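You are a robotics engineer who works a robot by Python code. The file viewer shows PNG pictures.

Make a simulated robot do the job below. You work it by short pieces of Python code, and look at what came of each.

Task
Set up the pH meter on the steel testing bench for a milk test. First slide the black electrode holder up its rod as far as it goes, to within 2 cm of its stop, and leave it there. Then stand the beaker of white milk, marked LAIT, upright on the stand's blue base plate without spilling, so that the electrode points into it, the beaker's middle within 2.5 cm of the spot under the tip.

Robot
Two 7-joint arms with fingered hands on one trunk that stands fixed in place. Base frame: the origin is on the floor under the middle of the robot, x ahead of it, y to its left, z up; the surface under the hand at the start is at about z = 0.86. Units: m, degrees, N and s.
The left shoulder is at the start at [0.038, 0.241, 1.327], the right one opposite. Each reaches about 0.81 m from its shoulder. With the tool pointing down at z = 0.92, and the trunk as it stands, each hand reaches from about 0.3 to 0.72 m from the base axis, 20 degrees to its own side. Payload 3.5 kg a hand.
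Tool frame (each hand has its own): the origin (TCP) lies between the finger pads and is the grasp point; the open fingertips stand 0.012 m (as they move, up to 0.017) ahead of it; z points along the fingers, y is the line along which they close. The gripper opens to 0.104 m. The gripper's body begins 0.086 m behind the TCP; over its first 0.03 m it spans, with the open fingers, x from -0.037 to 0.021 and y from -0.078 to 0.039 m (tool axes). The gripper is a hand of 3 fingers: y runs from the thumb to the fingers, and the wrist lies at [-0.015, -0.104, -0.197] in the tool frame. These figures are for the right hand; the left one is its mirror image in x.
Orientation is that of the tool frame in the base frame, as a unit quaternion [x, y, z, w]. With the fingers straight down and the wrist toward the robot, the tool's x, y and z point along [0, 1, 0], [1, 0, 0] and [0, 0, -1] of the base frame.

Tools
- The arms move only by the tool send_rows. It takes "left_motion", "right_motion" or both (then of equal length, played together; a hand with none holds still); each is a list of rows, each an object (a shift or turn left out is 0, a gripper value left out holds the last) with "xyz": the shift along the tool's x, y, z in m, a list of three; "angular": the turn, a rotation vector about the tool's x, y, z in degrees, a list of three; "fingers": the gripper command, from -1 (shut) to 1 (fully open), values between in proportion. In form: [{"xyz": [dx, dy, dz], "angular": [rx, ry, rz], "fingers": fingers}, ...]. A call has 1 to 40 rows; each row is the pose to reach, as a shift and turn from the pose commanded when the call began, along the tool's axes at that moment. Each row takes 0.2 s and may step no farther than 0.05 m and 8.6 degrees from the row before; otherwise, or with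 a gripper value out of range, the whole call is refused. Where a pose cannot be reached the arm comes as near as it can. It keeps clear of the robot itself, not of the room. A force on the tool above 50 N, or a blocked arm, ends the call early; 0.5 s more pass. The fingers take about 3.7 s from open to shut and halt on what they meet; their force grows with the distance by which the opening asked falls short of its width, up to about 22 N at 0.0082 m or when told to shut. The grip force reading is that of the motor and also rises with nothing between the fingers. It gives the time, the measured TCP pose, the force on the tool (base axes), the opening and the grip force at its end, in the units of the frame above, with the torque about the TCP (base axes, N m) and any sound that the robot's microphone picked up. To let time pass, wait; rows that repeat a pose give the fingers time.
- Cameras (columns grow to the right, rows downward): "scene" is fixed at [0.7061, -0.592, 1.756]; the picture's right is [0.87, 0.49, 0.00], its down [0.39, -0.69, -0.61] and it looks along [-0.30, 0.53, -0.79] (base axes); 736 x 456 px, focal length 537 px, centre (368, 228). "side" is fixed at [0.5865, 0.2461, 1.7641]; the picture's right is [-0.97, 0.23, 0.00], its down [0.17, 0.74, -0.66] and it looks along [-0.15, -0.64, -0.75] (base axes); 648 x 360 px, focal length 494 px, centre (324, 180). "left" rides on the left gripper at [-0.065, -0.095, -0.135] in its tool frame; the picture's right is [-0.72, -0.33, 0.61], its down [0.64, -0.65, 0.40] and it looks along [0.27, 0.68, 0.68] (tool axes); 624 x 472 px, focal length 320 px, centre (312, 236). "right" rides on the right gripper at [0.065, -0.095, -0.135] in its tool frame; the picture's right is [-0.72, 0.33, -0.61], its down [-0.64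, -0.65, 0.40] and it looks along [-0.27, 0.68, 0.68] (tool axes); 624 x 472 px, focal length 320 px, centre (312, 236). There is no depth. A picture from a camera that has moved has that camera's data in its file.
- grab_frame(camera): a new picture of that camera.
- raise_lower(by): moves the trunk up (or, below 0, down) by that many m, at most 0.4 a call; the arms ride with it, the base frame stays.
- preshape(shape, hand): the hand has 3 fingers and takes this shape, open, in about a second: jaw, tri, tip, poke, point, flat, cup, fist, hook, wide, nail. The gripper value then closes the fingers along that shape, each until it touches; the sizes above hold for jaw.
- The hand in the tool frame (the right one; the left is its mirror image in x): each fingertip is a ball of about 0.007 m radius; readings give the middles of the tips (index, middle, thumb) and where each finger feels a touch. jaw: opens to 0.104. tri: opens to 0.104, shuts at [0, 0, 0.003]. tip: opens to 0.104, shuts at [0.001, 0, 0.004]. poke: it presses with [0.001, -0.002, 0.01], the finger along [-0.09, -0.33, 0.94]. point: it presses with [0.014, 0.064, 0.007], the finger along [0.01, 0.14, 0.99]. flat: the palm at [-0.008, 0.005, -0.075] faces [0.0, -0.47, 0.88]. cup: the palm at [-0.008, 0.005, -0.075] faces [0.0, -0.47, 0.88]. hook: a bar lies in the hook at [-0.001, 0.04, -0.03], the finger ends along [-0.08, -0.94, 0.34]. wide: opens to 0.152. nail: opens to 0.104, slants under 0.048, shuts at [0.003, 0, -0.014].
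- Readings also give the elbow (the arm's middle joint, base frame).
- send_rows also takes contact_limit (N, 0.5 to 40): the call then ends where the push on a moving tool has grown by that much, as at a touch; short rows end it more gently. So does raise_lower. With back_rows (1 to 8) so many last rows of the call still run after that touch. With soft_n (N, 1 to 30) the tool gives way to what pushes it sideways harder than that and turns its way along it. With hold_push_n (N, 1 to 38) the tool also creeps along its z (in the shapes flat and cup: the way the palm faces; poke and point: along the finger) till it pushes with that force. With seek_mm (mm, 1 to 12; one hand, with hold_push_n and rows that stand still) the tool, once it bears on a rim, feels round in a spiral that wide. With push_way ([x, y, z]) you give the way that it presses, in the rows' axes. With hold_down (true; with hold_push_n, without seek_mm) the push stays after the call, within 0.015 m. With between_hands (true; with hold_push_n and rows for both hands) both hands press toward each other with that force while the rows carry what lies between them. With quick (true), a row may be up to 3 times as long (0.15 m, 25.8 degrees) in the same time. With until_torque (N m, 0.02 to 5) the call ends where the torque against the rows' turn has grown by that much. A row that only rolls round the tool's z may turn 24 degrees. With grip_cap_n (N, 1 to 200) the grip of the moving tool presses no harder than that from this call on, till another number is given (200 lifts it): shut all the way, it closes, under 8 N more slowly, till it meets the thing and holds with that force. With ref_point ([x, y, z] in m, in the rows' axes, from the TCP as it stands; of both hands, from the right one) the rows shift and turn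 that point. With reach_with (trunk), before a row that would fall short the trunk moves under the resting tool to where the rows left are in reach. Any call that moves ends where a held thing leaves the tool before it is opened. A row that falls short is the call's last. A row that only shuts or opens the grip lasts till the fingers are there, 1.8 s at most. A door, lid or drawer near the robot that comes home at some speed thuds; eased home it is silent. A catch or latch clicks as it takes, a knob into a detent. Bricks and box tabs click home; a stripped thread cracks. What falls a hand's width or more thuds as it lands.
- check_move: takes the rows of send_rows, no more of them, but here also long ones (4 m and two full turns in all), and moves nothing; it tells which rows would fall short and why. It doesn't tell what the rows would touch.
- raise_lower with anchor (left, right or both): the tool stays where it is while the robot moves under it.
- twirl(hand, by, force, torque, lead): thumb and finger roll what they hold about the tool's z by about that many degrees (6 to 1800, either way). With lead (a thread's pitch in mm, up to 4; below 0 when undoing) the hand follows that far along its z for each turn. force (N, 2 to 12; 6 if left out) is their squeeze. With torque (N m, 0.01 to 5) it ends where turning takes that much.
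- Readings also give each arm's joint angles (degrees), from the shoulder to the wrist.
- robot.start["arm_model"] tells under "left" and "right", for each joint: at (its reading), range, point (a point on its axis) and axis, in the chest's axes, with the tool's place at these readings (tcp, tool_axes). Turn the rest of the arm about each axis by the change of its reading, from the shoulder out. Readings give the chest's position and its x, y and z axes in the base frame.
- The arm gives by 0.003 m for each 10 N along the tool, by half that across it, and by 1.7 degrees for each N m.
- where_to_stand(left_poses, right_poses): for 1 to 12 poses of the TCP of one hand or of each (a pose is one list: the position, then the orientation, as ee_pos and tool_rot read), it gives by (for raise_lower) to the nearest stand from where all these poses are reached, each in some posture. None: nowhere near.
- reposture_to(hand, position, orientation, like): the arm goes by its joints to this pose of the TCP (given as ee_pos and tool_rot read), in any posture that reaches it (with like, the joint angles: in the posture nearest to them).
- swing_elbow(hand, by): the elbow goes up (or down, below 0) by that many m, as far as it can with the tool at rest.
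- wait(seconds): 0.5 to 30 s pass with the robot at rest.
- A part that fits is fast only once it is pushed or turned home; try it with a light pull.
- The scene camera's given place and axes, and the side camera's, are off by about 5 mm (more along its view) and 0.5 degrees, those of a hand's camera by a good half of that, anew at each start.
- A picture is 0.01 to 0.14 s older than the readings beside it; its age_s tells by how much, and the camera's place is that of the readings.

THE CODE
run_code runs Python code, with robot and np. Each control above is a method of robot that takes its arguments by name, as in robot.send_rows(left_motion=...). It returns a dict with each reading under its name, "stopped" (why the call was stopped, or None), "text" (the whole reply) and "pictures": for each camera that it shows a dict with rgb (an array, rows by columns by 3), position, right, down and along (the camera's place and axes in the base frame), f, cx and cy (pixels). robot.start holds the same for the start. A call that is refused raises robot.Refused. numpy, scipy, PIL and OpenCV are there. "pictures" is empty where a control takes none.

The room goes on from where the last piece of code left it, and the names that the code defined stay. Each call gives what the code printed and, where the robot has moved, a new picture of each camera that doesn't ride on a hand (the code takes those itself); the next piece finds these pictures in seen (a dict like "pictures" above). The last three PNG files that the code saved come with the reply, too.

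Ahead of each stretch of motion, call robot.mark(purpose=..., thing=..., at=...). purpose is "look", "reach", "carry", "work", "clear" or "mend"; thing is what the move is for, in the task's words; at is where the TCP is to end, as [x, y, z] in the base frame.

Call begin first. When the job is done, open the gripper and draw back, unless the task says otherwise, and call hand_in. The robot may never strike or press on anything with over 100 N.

Request:
begin()

```text
The code runs in /workdir/runs/start0.
clock: 0.0
left_ee_pos: [0.454, 0.0269, 1.2937]
left_tool_rot: [0.706, 0.708, 0.0, 0.0]
left_force: [0.5, 0.4, -0.1]
left_moment: [0.03, 0.0, 0.01]
left_gripper_width: 0.1037
left_grip_force: 0.1
left_shape: jaw
left_fingertips: [[-0.0065, 0.0582, 0.0031], [0.0104, 0.0588, 0.0039], [0.0001, -0.059, 0.0023]]
left_joint angles: [94.7, 12.9, -59.8, 103.8, 58.5, -115.2, 74.4]
left_elbow: [0.3373, 0.2829, 1.3512]
right_ee_pos: [0.4191, -0.4095, 1.31]
right_tool_rot: [0.707, 0.707, 0.0, 0.001]
right_force: [0.2, 1.1, 0.4]
right_moment: [0.02, 0.01, -0.03]
right_gripper_width: 0.1038
right_grip_force: 0.1
right_shape: jaw
right_fingertips: [[0.006, 0.0577, 0.0032], [-0.0108, 0.0589, 0.004], [-0.0005, -0.0592, 0.0014]]
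right_joint angles: [7.3, 112.5, 14.7, 110.4, 102.0, -65.4, 27.0]
right_elbow: [0.0562, -0.5152, 1.4479]
trunk travel left (down, up): [-0.422, 0.332]
chest position: [0.0174, 0.0005, 1.3276]
chest axes: [[0.9987, 0.0, -0.0508], [0.0, 1.0, 0.0], [0.0508, 0.0, 0.9987]]
at 0 s; pictures: scene, side
```

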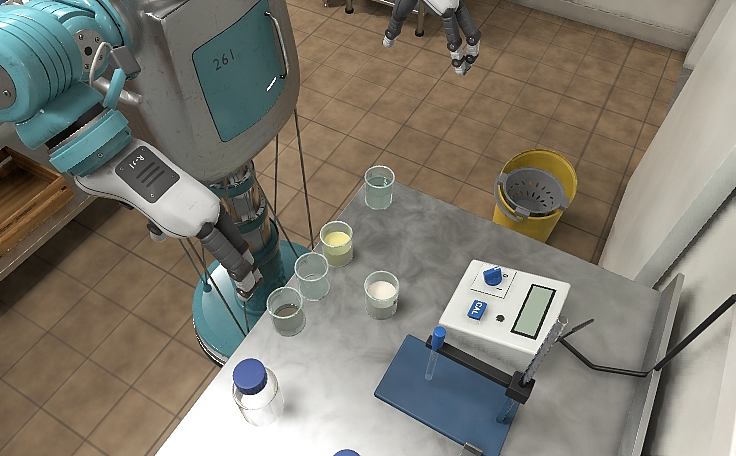

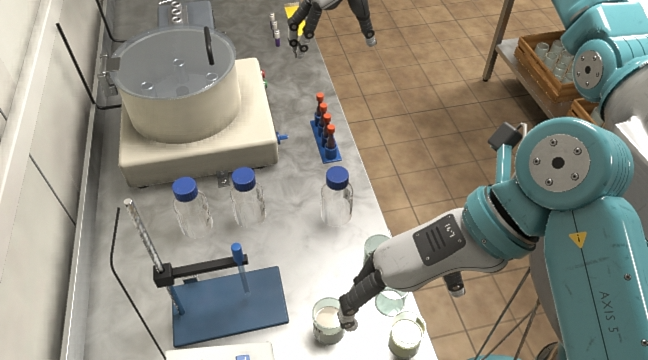

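```python
from PIL import Image
import numpy as np
print(robot.start.keys())
P={}
for c in ['scene','side','left','right']:
    r=robot.grab_frame(camera=c)
    p=r['pictures'][c]; P[c]=p
    print(c,{k:v for k,v in p.items() if k!='rgb'})
def save(p,name,box=None,s=2):
    im=Image.fromarray(np.asarray(p['rgb']).astype(np.uint8))
    if box: im=im.crop(box)
    im=im.resize((int(im.width*s),int(im.height*s)),Image.LANCZOS); im.save(name)
save(P['scene'],'a.png',(240,140,640,456),3.5)
save(P['left'],'b.png')
save(P['right'],'c.png')
print(robot.start['arm_model'])
```

```text
dict_keys(['stopped', 'text', 'clock', 'left_ee_pos', 'left_tool_rot', 'left_force', 'left_moment', 'left_gripper_width', 'left_grip_force', 'left_shape', 'left_fingertips', 'left_joint angles', 'left_elbow', 'right_ee_pos', 'right_tool_rot', 'right_force', 'right_moment', 'right_gripper_width', 'right_grip_force', 'right_shape', 'right_fingertips', 'right_joint angles', 'right_elbow', 'trunk travel left (down, up)', 'chest position', 'chest axes', 'pictures', 'arm_model'])
scene {'position': array([ 0.7061, -0.592 ,  1.756 ]), 'right': array([0.8708, 0.4917, 0.    ]), 'down': array([ 0.3908, -0.6921, -0.6069]), 'along': array([-0.2984,  0.5284, -0.7948]), 'f': 536.8, 'cx': 368.0, 'cy': 228.0, 'age_s': 0.017}
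side {'position': array([0.5865, 0.2461, 1.7641]), 'right': array([-0.9743,  0.2253,  0.    ]), 'down': array([ 0.17  ,  0.7352, -0.6562]), 'along': array([-0.1478, -0.6393, -0.7546]), 'f': 494.5, 'cx': 324.0, 'cy': 180.0, 'age_s': 0.018}
left {'position': array([ 0.359 , -0.0374,  1.4276]), 'right': array([-0.3259, -0.7195, -0.6133]), 'down': array([-0.6538,  0.6402, -0.4034]), 'along': array([ 0.6828,  0.2696, -0.679 ]), 'f': 320.0, 'cx': 312.0, 'cy': 236.0, 'age_s': 0.044}
right {'position': array([ 0.324 , -0.3454,  1.4459]), 'right': array([ 0.3255, -0.7189,  0.6142]), 'down': array([-0.6526, -0.6409, -0.4043]), 'along': array([ 0.6842, -0.2693, -0.6777]), 'f': 320.0, 'cx': 312.0, 'cy': 236.0, 'age_s': 0.04}
{'left': {'at': [94.74, 12.95, -59.84, 103.81, 58.48, -115.17, 74.38], 'range': [[-66.0, 170.0], [-23.0, 147.0], [-147.0, 147.0], [2.0, 144.0], [-164.0, 164.0], [-115.0, 115.0], [-172.0, 172.0]], 'point': [[0.02, 0.1735, 0.0], [0.02, 0.2405, 0.0], [0.1079, 0.2608, 0.0073], [0.3173, 0.2839, 0.0391], [0.3379, 0.2067, 0.0879], [0.3218, 0.0416, 0.1792], [0.3571, 0.0417, 0.137]], 'axis': [[0.0, -1.0, 0.0], [-0.0826, 0.0, 0.9966], [-0.9712, -0.224, -0.0805], [0.1836, -0.4896, -0.8524], [0.0847, 0.8718, -0.4825], [-0.7389, -0.2699, -0.6174], [-0.641, -0.0007, 0.7675]], 'slides': [False, False, False, False, False, False, False], 'tcp': [0.436, 0.0267, -0.0125], 'tool_axes': [[-0.001, 1.0, 0.0001], [0.9987, 0.001, 0.05], [0.05, 0.0002, -0.9987]]}, 'right': {'at': [7.3, 112.47, 14.68, 110.39, 101.98, -65.42, 26.99], 'range': [[-66.0, 170.0], [-23.0, 147.0], [-147.0, 147.0], [2.0, 144.0], [-164.0, 164.0], [-115.0, 115.0], [-172.0, 172.0]], 'point': [[0.02, -0.1735, 0.0], [0.02, -0.2405, 0.0], [0.0156, -0.3241, 0.0343], [0.0321, -0.5164, 0.1246], [0.1192, -0.5036, 0.1562],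 [0.2874, -0.4254, 0.1942], [0.3227, -0.4254, 0.1521]], 'axis': [[0.0, -1.0, 0.0], [-0.9919, 0.0, -0.1271], [-0.0486, -0.9241, 0.3792], [-0.365, 0.3698, 0.8544], [0.8884, 0.4128, 0.2009], [0.3481, -0.891, 0.2914], [0.6416, -0.0001, -0.767]], 'slides': [False, False, False, False, False, False, False], 'tcp': [0.4017, -0.4104, 0.0026], 'tool_axes': [[0.0, 1.0, -0.0002], [0.9987, 0.0001, 0.0508], [0.0508, -0.0002, -0.9987]]}}
at 0 s; pictures: a.png, b.png, c.png
```

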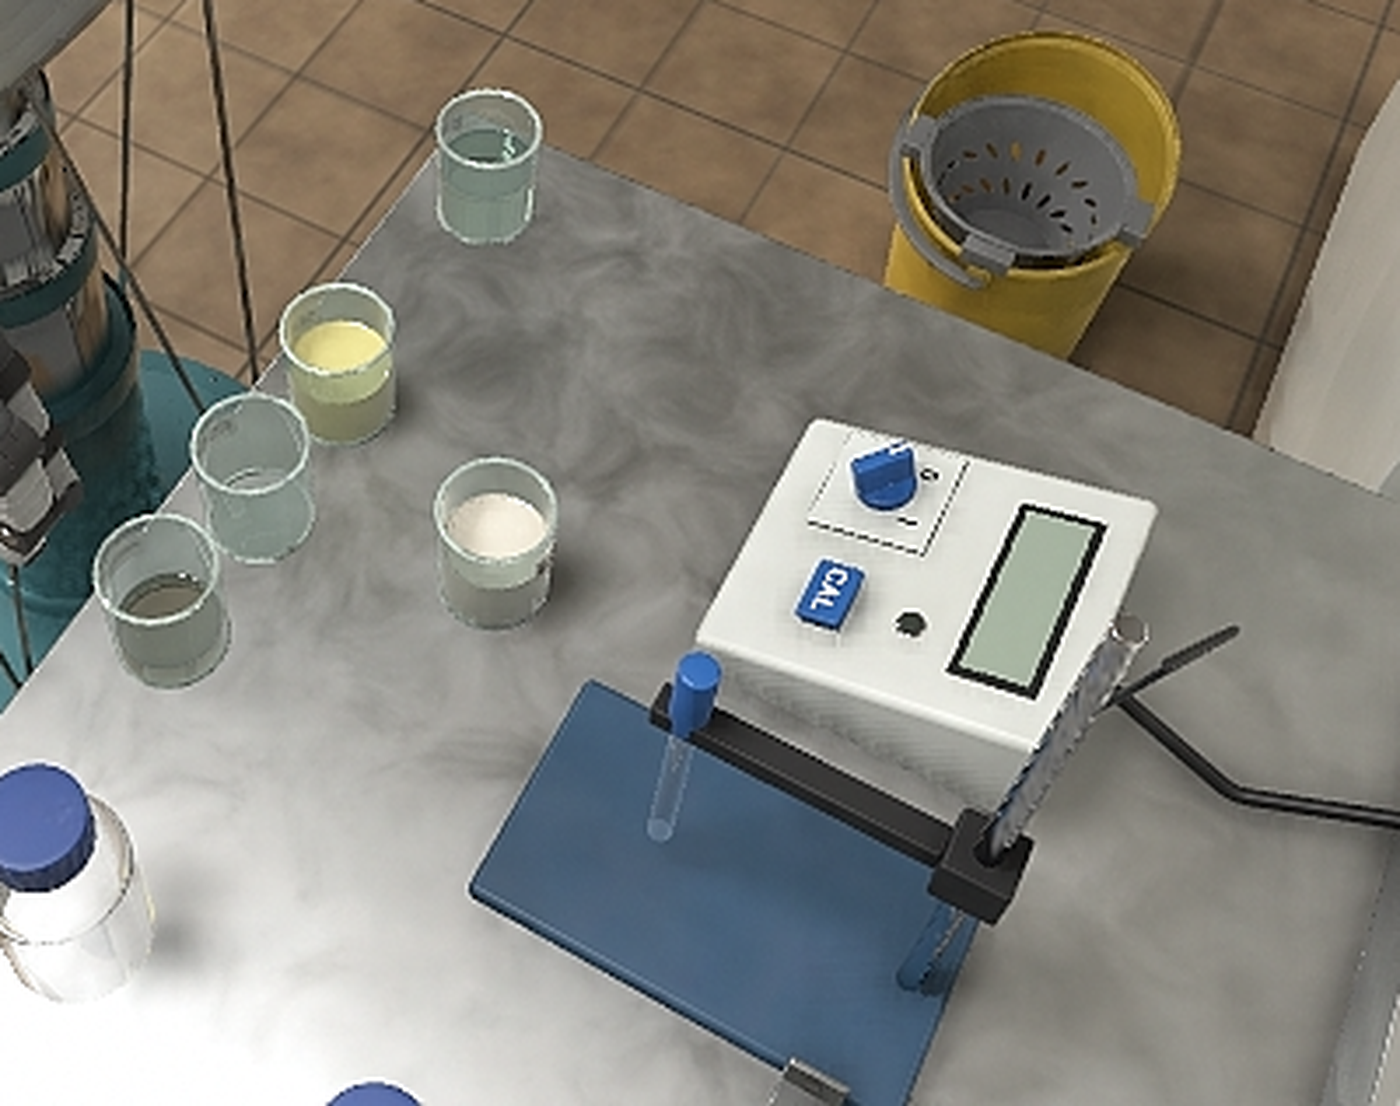

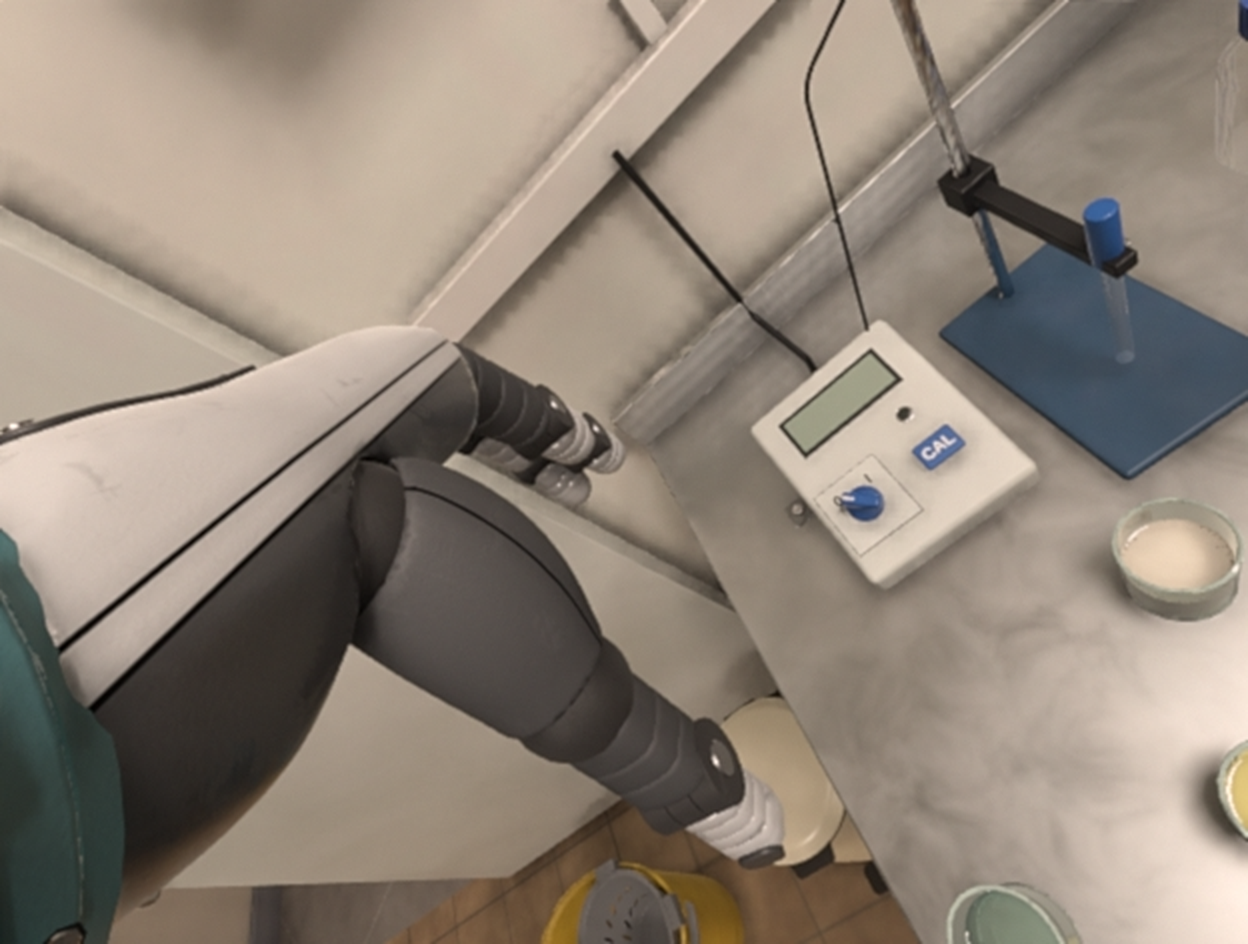

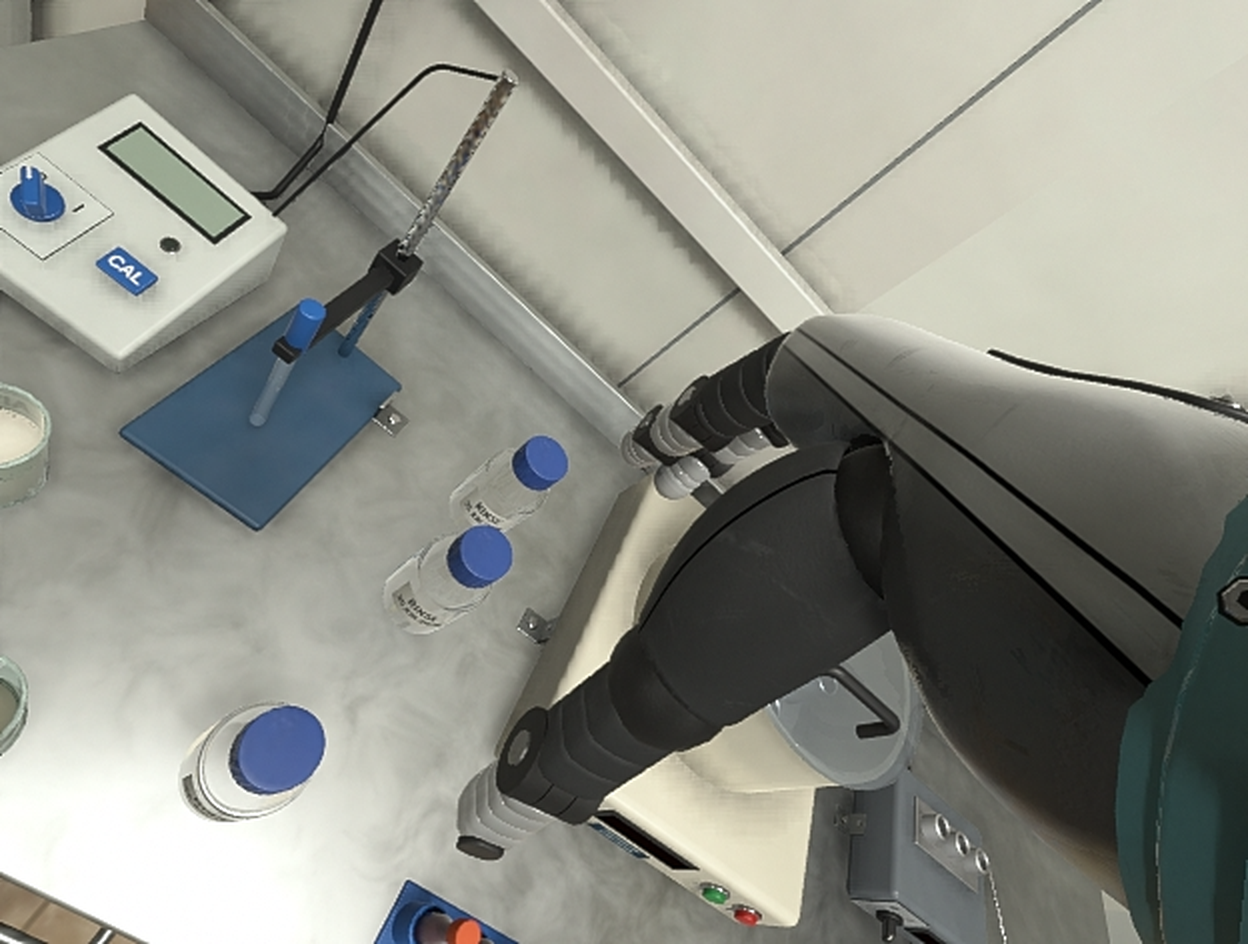

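```python
from PIL import ImageDraw
def zoom(p,name,box,s,pts=None,step=10):
    im=Image.fromarray(np.asarray(p['rgb']).astype(np.uint8)).crop(box)
    im=im.resize((int(im.width*s),int(im.height*s)),Image.BICUBIC)
    d=ImageDraw.Draw(im)
    for x in range((box[0]+step-1)//step*step,box[2],step):
        d.line([((x-box[0])*s,0),((x-box[0])*s,8)],fill=(255,0,0)); 
        if x%(2*step)==0: d.text(((x-box[0])*s+2,8),str(x),fill=(255,0,0))
    for y in range((box[1]+step-1)//step*step,box[3],step):
        d.line([(0,(y-box[1])*s),(8,(y-box[1])*s)],fill=(255,0,0))
        if y%(2*step)==0: d.text((10,(y-box[1])*s-4),str(y),fill=(255,0,0))
    if pts is not None:
        for q in pts:
            u,v=proj(p,q); x=(u-box[0])*s; y=(v-box[1])*s
            d.ellipse([x-2,y-2,x+2,y+2],fill=(255,0,0))
    im.save(name)
def proj(p,q):
    d=np.asarray(q)-p['position']; z=d@p['along']
    return np.array([p['cx']+p['f']*(d@p['right'])/z,p['cy']+p['f']*(d@p['down'])/z])
def ray(p,u,v):
    d=p['along']+(u-p['cx'])/p['f']*p['right']+(v-p['cy'])/p['f']*p['down']; return d/np.linalg.norm(d)
def onz(p,u,v,z):
    d=ray(p,u,v); return p['position']+d*(z-p['position'][2])/d[2]
def tri(obs):
    A=np.zeros((3,3)); b=np.zeros(3)
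    for p,u,v in obs:
        d=ray(p,u,v); M=np.eye(3)-np.outer(d,d); A+=M; b+=M@p['position']
    x=np.linalg.solve(A,b)
    return x,[np.round(proj(p,x)-[u,v],1).tolist() for p,u,v in obs]
zoom(P['scene'],'a.png',(350,256,600,456),5)
zoom(P['side'],'b.png',(100,170,360,360),5)
zoom(P['right'],'c.png',(0,20,280,280),4.5)
```

```text
at 0 s; pictures: a.png, b.png, c.png
```

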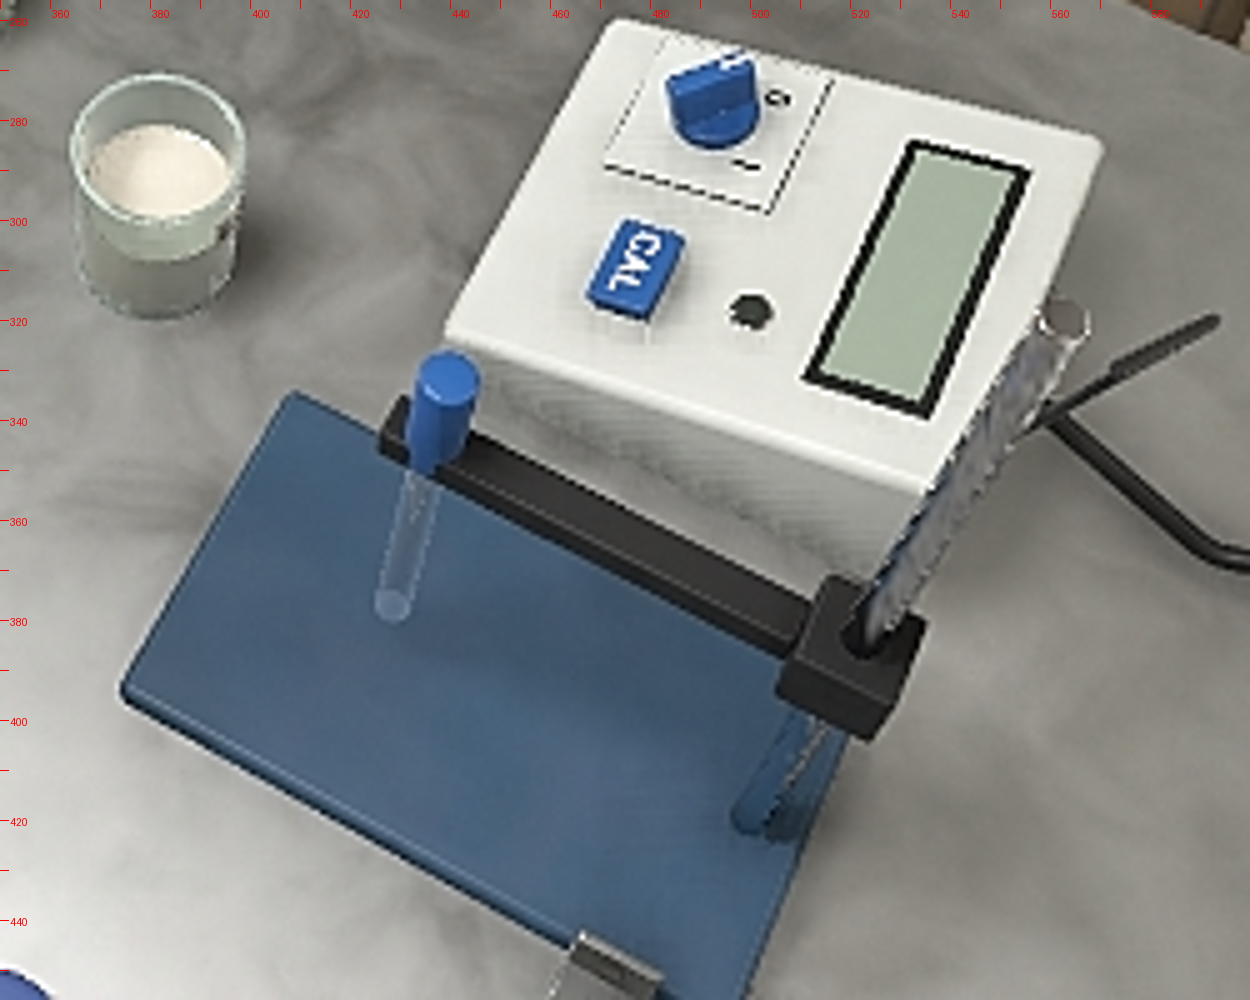

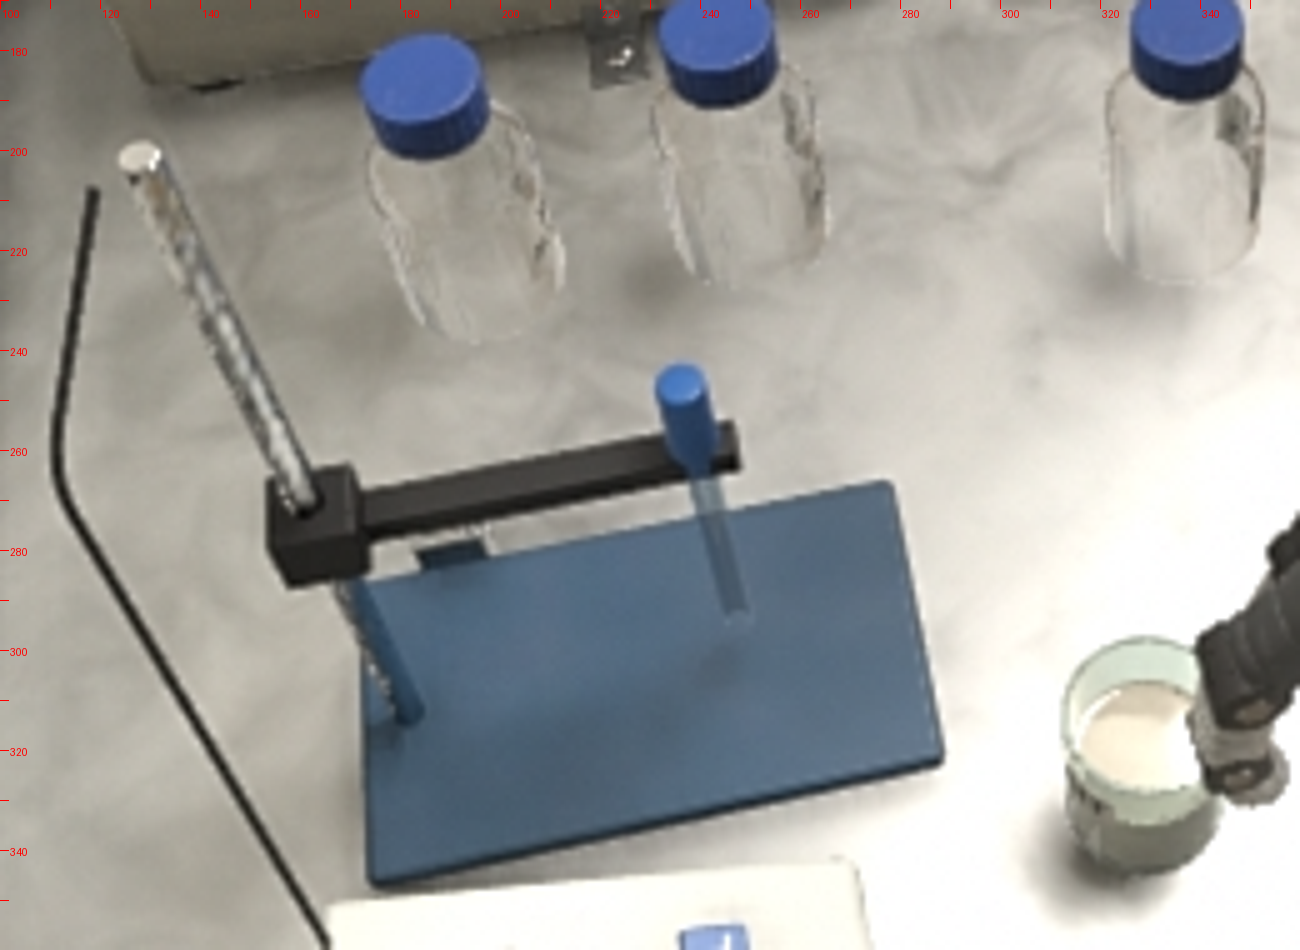

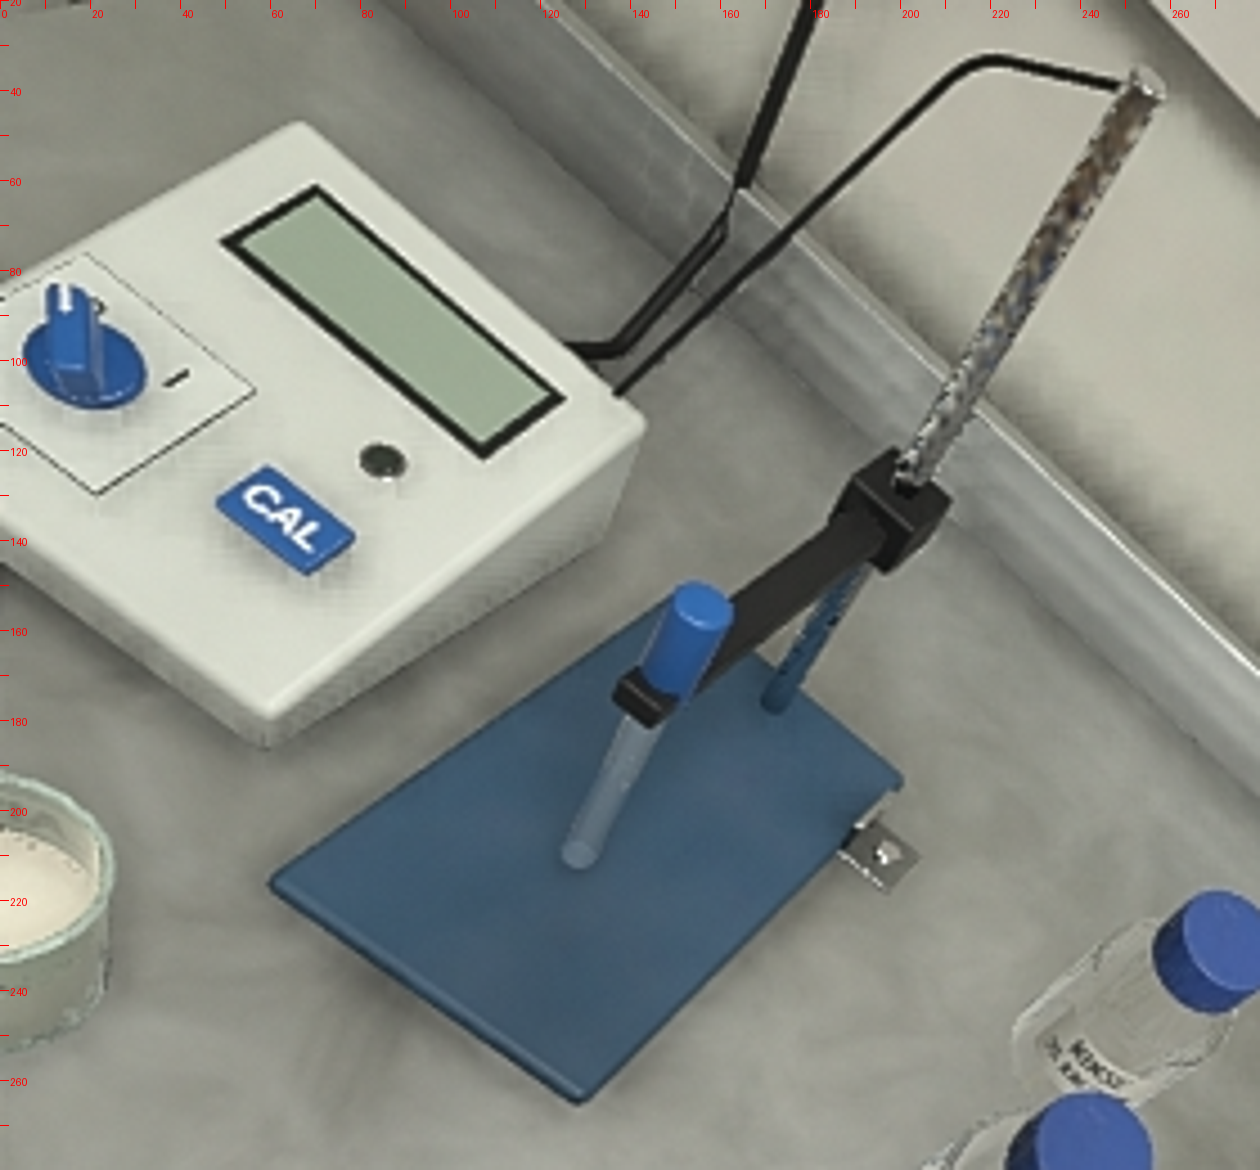

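```python
zoom(P['left'],'d.png',(424,0,624,330),4)
zoom(P['scene'],'e.png',(350,260,415,330),14)
zoom(P['side'],'f.png',(290,220,440,360),7)
```

```text
at 0 s; pictures: d.png, e.png, f.png
```

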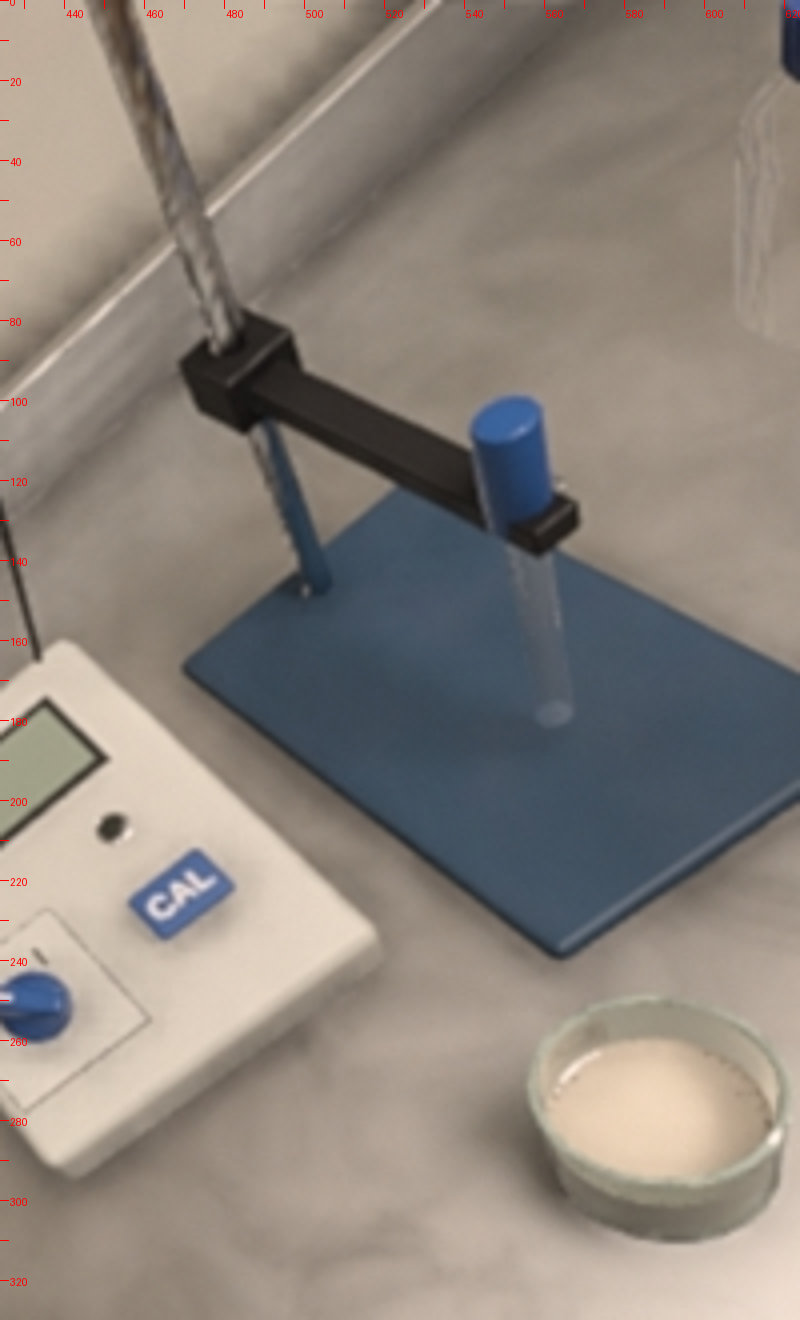

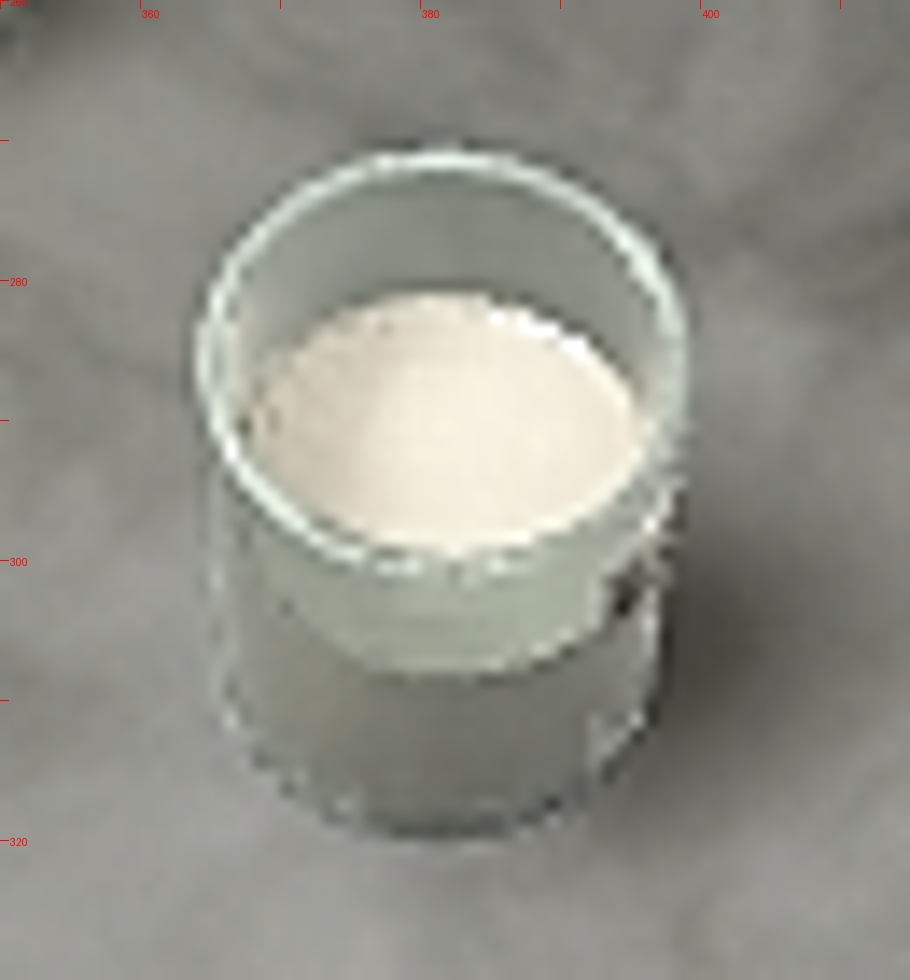

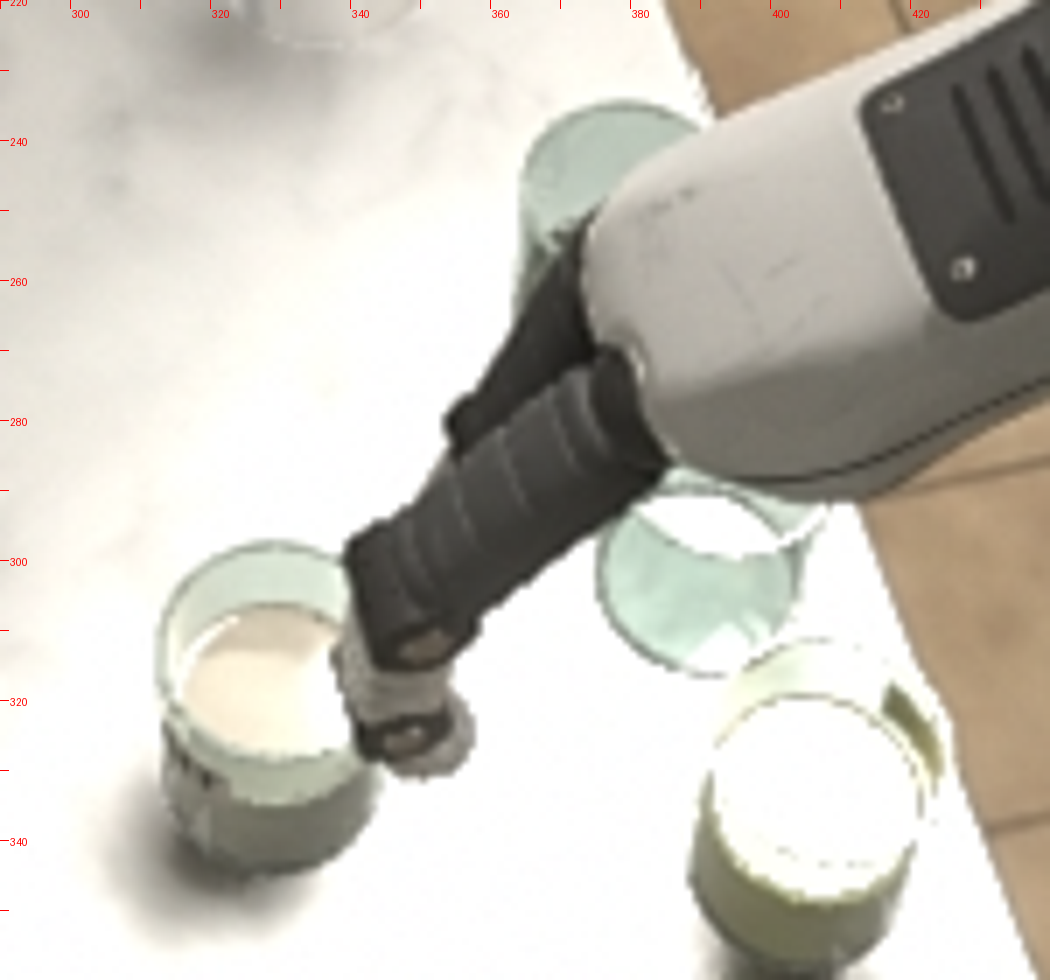

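```python
S=lambda x,y:(P['scene'],350+x/5,256+y/5)
D=lambda x,y:(P['side'],100+x/5,170+y/5)
Rr=lambda x,y:(P['right'],x/4.5,20+y/4.5)
L=lambda x,y:(P['left'],424+x/4,y/4)
F={
'captop':[S(448,375),D(681,384),Rr(703,605),L(507,419)],
'tip':[S(392,606),D(738,617),Rr(579,854),L(554,713)],
'rodtop':[S(1066,318),D(139,157),Rr(1143,84)],
'rodbase':[S(752,817),D(408,715),Rr(775,704),L(316,587)],
'plFL':[S(293,392),D(944,757),Rr(270,880),L(560,950)],
'plFR':[S(120,688),D(891,480),Rr(580,1097)],
'plBL':[D(369,880),L(183,665)],
'blocktop':[S(866,630),D(311,505),Rr(903,488),L(232,347)],
'armendTL':[S(403,395),D(741,452),Rr(613,688),L(538,538)],
'armendTR':[S(378,432),D(735,421),Rr(650,712),L(578,506)],
'rim':[S(159,149),D(1143,716),L(659,1090)],
'meterFR':[S(446,330),D(855,860),Rr(265,718),L(378,935)],
'meterBR':[S(925,490),D(328,905),Rr(645,422),L(68,640)],
'led':[S(751,311),Rr(382,460),L(112,827)],
'bot1':[D(422,78),Rr(1225,940)],
}
X={}
for k,o in F.items():
    x,e=tri(o); X[k]=x; print(k,np.round(x,4),e)
```

```text
captop [ 0.6263 -0.2384  1.061 ] [[1.8, -0.4], [0.1, -0.5], [-0.9, 1.2], [0.7, -0.7]]
tip [ 0.6263 -0.2393  0.8952] [[2.0, -0.9], [0.1, -0.0], [-0.1, 1.5], [0.9, -0.6]]
rodtop [ 0.7572 -0.2386  1.2186] [[0.6, -0.6], [0.5, 0.4], [0.8, 0.6]]
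rodbase [ 0.7567 -0.2386  0.8746] [[1.7, -0.5], [0.1, -0.4], [-0.4, 1.0], [0.3, -0.2]]
plFL [ 0.5587 -0.1765  0.874 ] [[1.7, -0.6], [-0.4, -1.0], [-0.2, 1.2], [0.4, 1.0]]
plFR [ 0.5578 -0.301   0.8741] [[2.3, -0.9], [-0.1, -0.7], [-0.4, 2.2]]
plBL [ 0.7753 -0.1779  0.8678] [[-0.1, -0.1], [-0.0, 0.1]]
blocktop [ 0.7558 -0.238   1.0309] [[0.7, -0.2], [0.0, -0.1], [-0.6, 0.7], [-0.0, -0.7]]
armendTL [ 0.6116 -0.2316  1.0215] [[0.9, -0.4], [0.0, 0.1], [0.3, 0.3], [1.2, -0.1]]
armendTR [ 0.6116 -0.2449  1.0221] [[2.1, -0.8], [0.3, -0.2], [0.2, 1.2], [1.3, -0.2]]
rim [ 0.4858 -0.1464  0.9353] [[1.6, 0.5], [0.8, -1.0], [0.4, 1.0]]
meterFR [ 0.5977 -0.1365  0.8904] [[1.2, -0.3], [-0.2, -0.9], [-0.5, 1.0], [-0.2, 0.5]]
meterBR [ 0.7688 -0.138   0.9456] [[5.3, -0.6], [2.2, -2.0], [-1.1, 1.9], [0.4, -0.1]]
led [ 0.6901 -0.0954  0.9252] [[1.1, -0.9], [0.1, 1.2], [0.4, -0.3]]
bot1 [ 0.7144 -0.4442  1.0054] [[0.4, 0.4], [0.6, -0.1]]
at 0 s; pictures: none, as the robot has not moved
```

```python
from scipy.spatial.transform import Rotation as Rot, Slerp
from scipy.optimize import least_squares
for n,(x,y) in {'green':(489,128),'yellow':(338,329),'clear':(251,442),'dark':(157,569),'milk':(496,508)}.items():
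    print(n,np.round(onz(P['scene'],240+x/3.5+1.6,140+y/3.5,0.9353),3))
print('bottle',tri([(P['scene'],249.5,373),(P['side'],337,175),(P['right'],141,374)]))
print('bottle2',tri([(P['side'],243,175.5),(P['right'],242,277)]))
a=onz(P['scene'],350+196/14,260+362/14,0.9353); b=onz(P['scene'],350+690/14,260+362/14,0.9353); print('rim dia',np.linalg.norm(a-b))
a=onz(P['scene'],350+218/14,260+660/14,0.865); b=onz(P['scene'],350+664/14,260+660/14,0.865); print('base dia',np.linalg.norm(a-b),(a+b)/2)
def ori(tilt,yaw,flip=False):
    t=np.radians(tilt); z=np.array([np.cos(t),0,-np.sin(t)]); y=np.array([0,1. if flip else -1.,0]); x=np.cross(y,z)
    return Rot.from_euler('z',yaw,degrees=True)*Rot.from_matrix(np.c_[x,y,z])
def pose(p,R): return [float(v) for v in p]+[float(v) for v in R.as_quat()]
for flip in (False,True):
  for t in (45,55,65,75):
    R=ori(t,0,flip)
    r=robot.where_to_stand(right_poses=[pose([0.71,-0.2386,z],R) for z in (1.016,1.1,1.19)])
    print(flip,t,r['text'])
```

```text
green [0.356 0.084 0.935]
yellow [ 0.356 -0.087  0.935]
clear [ 0.354 -0.172  0.935]
dark [ 0.355 -0.258  0.935]
milk [ 0.485 -0.144  0.935]
bottle (array([ 0.40737414, -0.40718142,  1.0036639 ]), [[2.7, -0.0], [0.3, -0.7], [-0.5, 2.5]])
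bottle2 (array([ 0.5959953 , -0.44560791,  1.00423361]), [[0.5, 0.5], [0.9, -0.2]])
rim dia 0.0627160048759672
base dia 0.05979936213090409 [ 0.48555332 -0.14993861  0.865     ]
False 45 by: -0.2
False 55 by: -0.2
False 65 by: None
False 75 by: None
True 45 by: -0.2
True 55 by: None
True 65 by: None
True 75 by: None
at 0 s; pictures: scene, side
```

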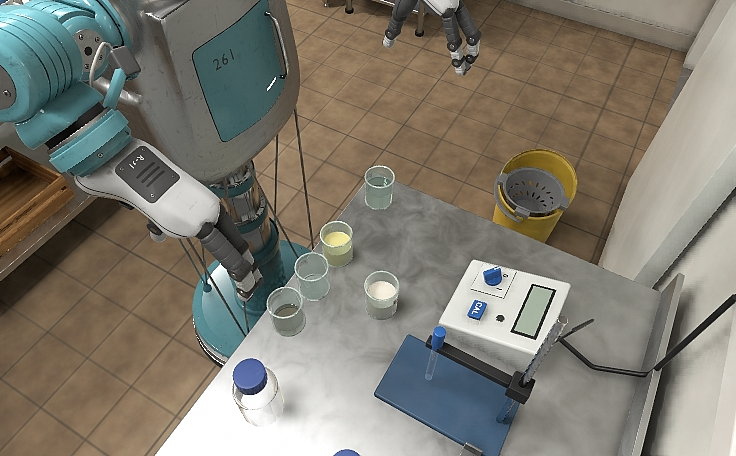

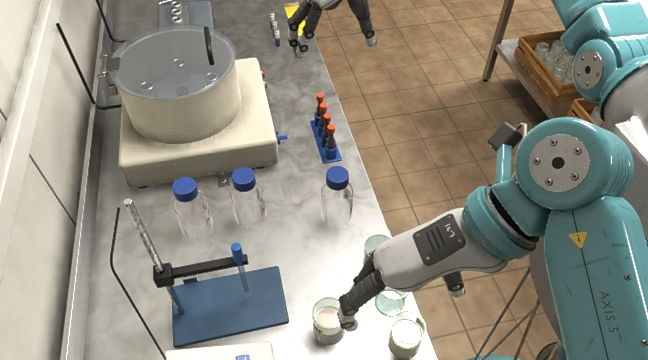

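```python
for x in (0.68,0.69,0.70,0.72):
  for t in (45,50,55,60,65):
    R=ori(t,0)
    r=robot.where_to_stand(right_poses=[pose([x,-0.2386,z],R) for z in (1.016,1.1,1.19)])
    print(x,t,r['text'],end=' | ')
  print()
for yaw in (0,20,40):
  for t in (35,45,55,65):
    R=ori(t,yaw)
    r=robot.where_to_stand(right_poses=[pose([0.486,-0.146,0.91],R),pose([0.626,-0.239,0.92],R)])
    print(yaw,t,r['text'],end=' | ')
  print()
M=robot.start['arm_model']['right']
def fk(q,chest,CA,M=M):
    pts=np.array(M['point']); ax=np.array(M['axis']); 
    Rm=np.eye(3); t=np.zeros(3); out=[]
    for i in range(7):
        out.append(Rm@pts[i]+t)
        Ri=Rot.from_rotvec(ax[i]/np.linalg.norm(ax[i])*np.radians(q[i]-M['at'][i])).as_matrix()
        t=t+Rm@(pts[i]-Ri@pts[i]); Rm=Rm@Ri
    C=np.array(CA).T
    return chest+C@(Rm@np.array(M['tcp'])+t), C@Rm@np.array(M['tool_axes']).T, [chest+C@o for o in out]
pts=np.array(M['point']); print(np.linalg.norm(pts[3]-pts[1]),np.linalg.norm(pts[5]-pts[3]))
```

```text
0.68 45 by: -0.2 | 0.68 50 by: -0.2 | 0.68 55 by: -0.2 | 0.68 60 by: -0.2 | 0.68 65 by: -0.1 | 
0.69 45 by: -0.2 | 0.69 50 by: -0.2 | 0.69 55 by: -0.2 | 0.69 60 by: -0.2 | 0.69 65 by: None | 
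0.7 45 by: -0.2 | 0.7 50 by: -0.2 | 0.7 55 by: -0.2 | 0.7 60 by: None | 0.7 65 by: None | 
0.72 45 by: -0.3 | 0.72 50 by: -0.2 | 0.72 55 by: None | 0.72 60 by: None | 0.72 65 by: None | 
0 35 by: -0.1 | 0 45 by: -0.1 | 0 55 by: -0.3 | 0 65 by: -0.2 | 
20 35 by: -0.1 | 20 45 by: -0.1 | 20 55 by: -0.1 | 20 65 by: -0.1 | 
40 35 by: -0.1 | 40 45 by: -0.1 | 40 55 by: -0.1 | 40 65 by: -0.1 | 
0.3029725730161065 0.27982717880863534
at 0 s; pictures: scene, side
```

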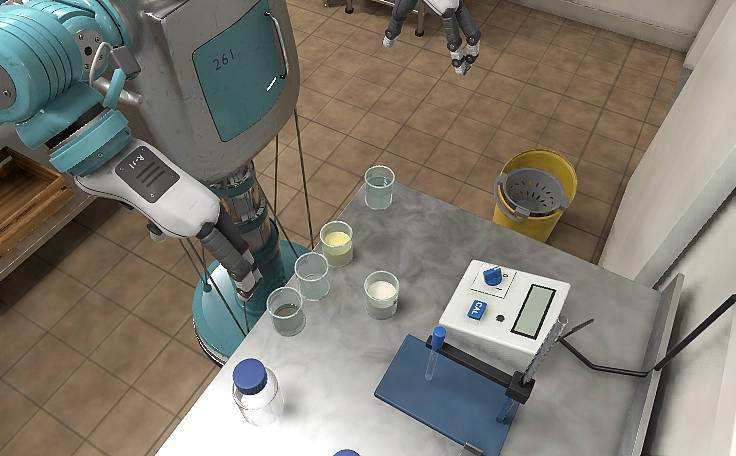

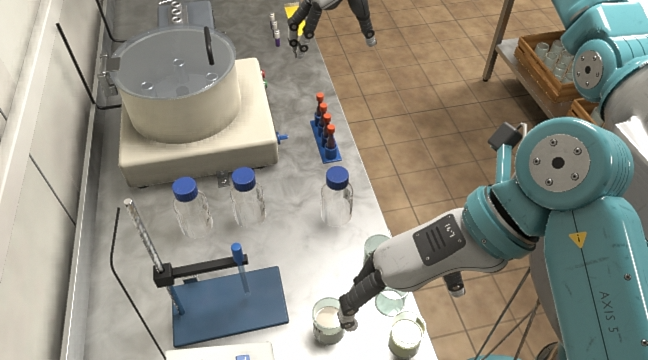

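```python
st=robot.start
def cur(r,h='right'): return np.array(r[h+'_ee_pos']),Rot.from_quat(r[h+'_tool_rot'])
def mkrows(p0,R0,poses):
    rows=[]
    for e in poses:
        p,R=e[0],e[1]
        d={'xyz':[float(v) for v in R0.inv().apply(np.asarray(p)-p0)],'angular':[float(v) for v in (R0.inv()*R).as_rotvec(degrees=True)]}
        if len(e)>2 and e[2] is not None: d['fingers']=float(e[2])
        rows.append(d)
    return rows
p0,R0=cur(st)
for t in (50,60,65):
    R=ori(t,0)
    ps=[([0.65,-0.2386,1.11],R),([0.662,-0.2386,1.018],R),([0.662,-0.2386,1.12],R),([0.662,-0.2386,1.2],R)]
    print(t,robot.check_move(right_motion=mkrows(p0,R0,ps))['text'])
    print(robot.where_to_stand(right_poses=[pose(*e) for e in ps])['text'])
rng=np.array(M['range'])
def ik(p,R,q0,chest,CA,w=1e-4):
    def f(q):
        pp,RR,o=fk(q,chest,CA)
        return np.r_[(pp-p)*10,Rot.from_matrix(RR@R.as_matrix().T).as_rotvec(),w*(q-q0)]
    s=least_squares(f,np.clip(q0,rng[:,0]+.1,rng[:,1]-.1),bounds=(rng[:,0],rng[:,1]))
    return s.x,np.linalg.norm(s.fun[:6])
ch=np.array(st['chest position']);CA=st['chest axes']
for dz in (0,-0.12):
    q=np.array(st['right_joint angles']); R=ori(60,0); sl=Slerp([0,1],Rot.concatenate([R0,R]))
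    for s in np.linspace(0,1,7):
        p=(p0+[0,0,dz])*(1-s)+np.array([0.65,-0.2386,1.11])*s
        q,e=ik(p,sl(s),q,ch+[0,0,dz],CA); o=fk(q,ch+[0,0,dz],CA)[2]
        print(np.round(q),round(e,4),np.round(o[3],2),np.round(o[5],2))
```

```text
50 right hand would fall short: row 1, 2, 3, 4 (row 1: joint 1, 2 at its end (1 is at the shoulder); short by 0.064 m and 17.0 degrees; another posture of the arm reaches the last pose; with reach_with the robot looks for a place from which the rows are in reach)
right fingertips at the last pose, as now bent (base frame): [[0.669, -0.297, 1.201], [0.656, -0.298, 1.19], [0.664, -0.18, 1.199]]
by: -0.2
60 right hand would fall short: row 1, 2, 3, 4 (row 1: joint 1, 2 at its end (1 is at the shoulder); short by 0.073 m and 19.0 degrees; another posture of the arm reaches the last pose; with reach_with the robot looks for a place from which the rows are in reach)
right fingertips at the last pose, as now bent (base frame): [[0.669, -0.297, 1.2], [0.655, -0.298, 1.191], [0.663, -0.18, 1.198]]
by: -0.2
65 right hand would fall short: row 1, 2, 3, 4 (row 1: joint 1, 2 at its end (1 is at the shoulder); short by 0.079 m and 21.0 degrees; another posture of the arm reaches the last pose; with reach_with the robot looks for a place from which the rows are in reach)
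right fingertips at the last pose, as now bent (base frame): [[0.669, -0.297, 1.2], [0.654, -0.298, 1.192], [0.663, -0.18, 1.198]]
by: -0.2
[  7. 113.  15. 110. 102. -65.  27.] 0.0 [ 0.06 -0.52  1.45] [ 0.31 -0.42  1.51]
[ -5. 119.  17. 115.  89. -55.  57.] 0.0 [ 0.08 -0.5   1.48] [ 0.34 -0.38  1.47]
[-19. 128.  23. 116.  76. -53.  90.] 0.0001 [ 0.13 -0.47  1.5 ] [ 0.37 -0.33  1.42]
[-33. 138.  29. 113.  68. -57. 119.] 0.0 [ 0.19 -0.43  1.5 ] [ 0.4  -0.28  1.38]
[-47. 147.  36. 104.  67. -65. 139.] 0.0 [ 0.25 -0.39  1.48] [ 0.44 -0.23  1.35]
[-66. 147.  56.  93.  60. -76. 148.] 0.0813 [ 0.29 -0.38  1.41] [ 0.48 -0.2   1.31]
[-66. 147.  49.  90.  62. -58. 163.] 0.4456 [ 0.29 -0.39  1.4 ] [ 0.49 -0.22  1.28]
[  7. 113.  15. 110. 102. -65.  27.] 0.0 [ 0.06 -0.52  1.33] [ 0.31 -0.42  1.39]
[ -3. 121.  18. 113.  93. -56.  55.] 0.0 [ 0.08 -0.49  1.37] [ 0.34 -0.38  1.37]
[-14. 131.  22. 113.  85. -54.  84.] 0.0 [ 0.12 -0.46  1.4 ] [ 0.37 -0.33  1.34]
[-24. 142.  26. 109.  81. -56. 110.] 0.0 [ 0.17 -0.42  1.41] [ 0.4  -0.28  1.32]
[-38. 147.  38. 101.  78. -67. 128.] 0.0 [ 0.23 -0.39  1.39] [ 0.44 -0.23  1.31]
[-66. 147.  74.  87.  61. -94. 134.] 0.0006 [ 0.29 -0.38  1.3 ] [ 0.49 -0.18  1.29]
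[-66. 147.  70.  86.  62. -81. 150.] 0.2954 [ 0.29 -0.38  1.29] [ 0.49 -0.19  1.27]
at 0 s; pictures: scene, side
```

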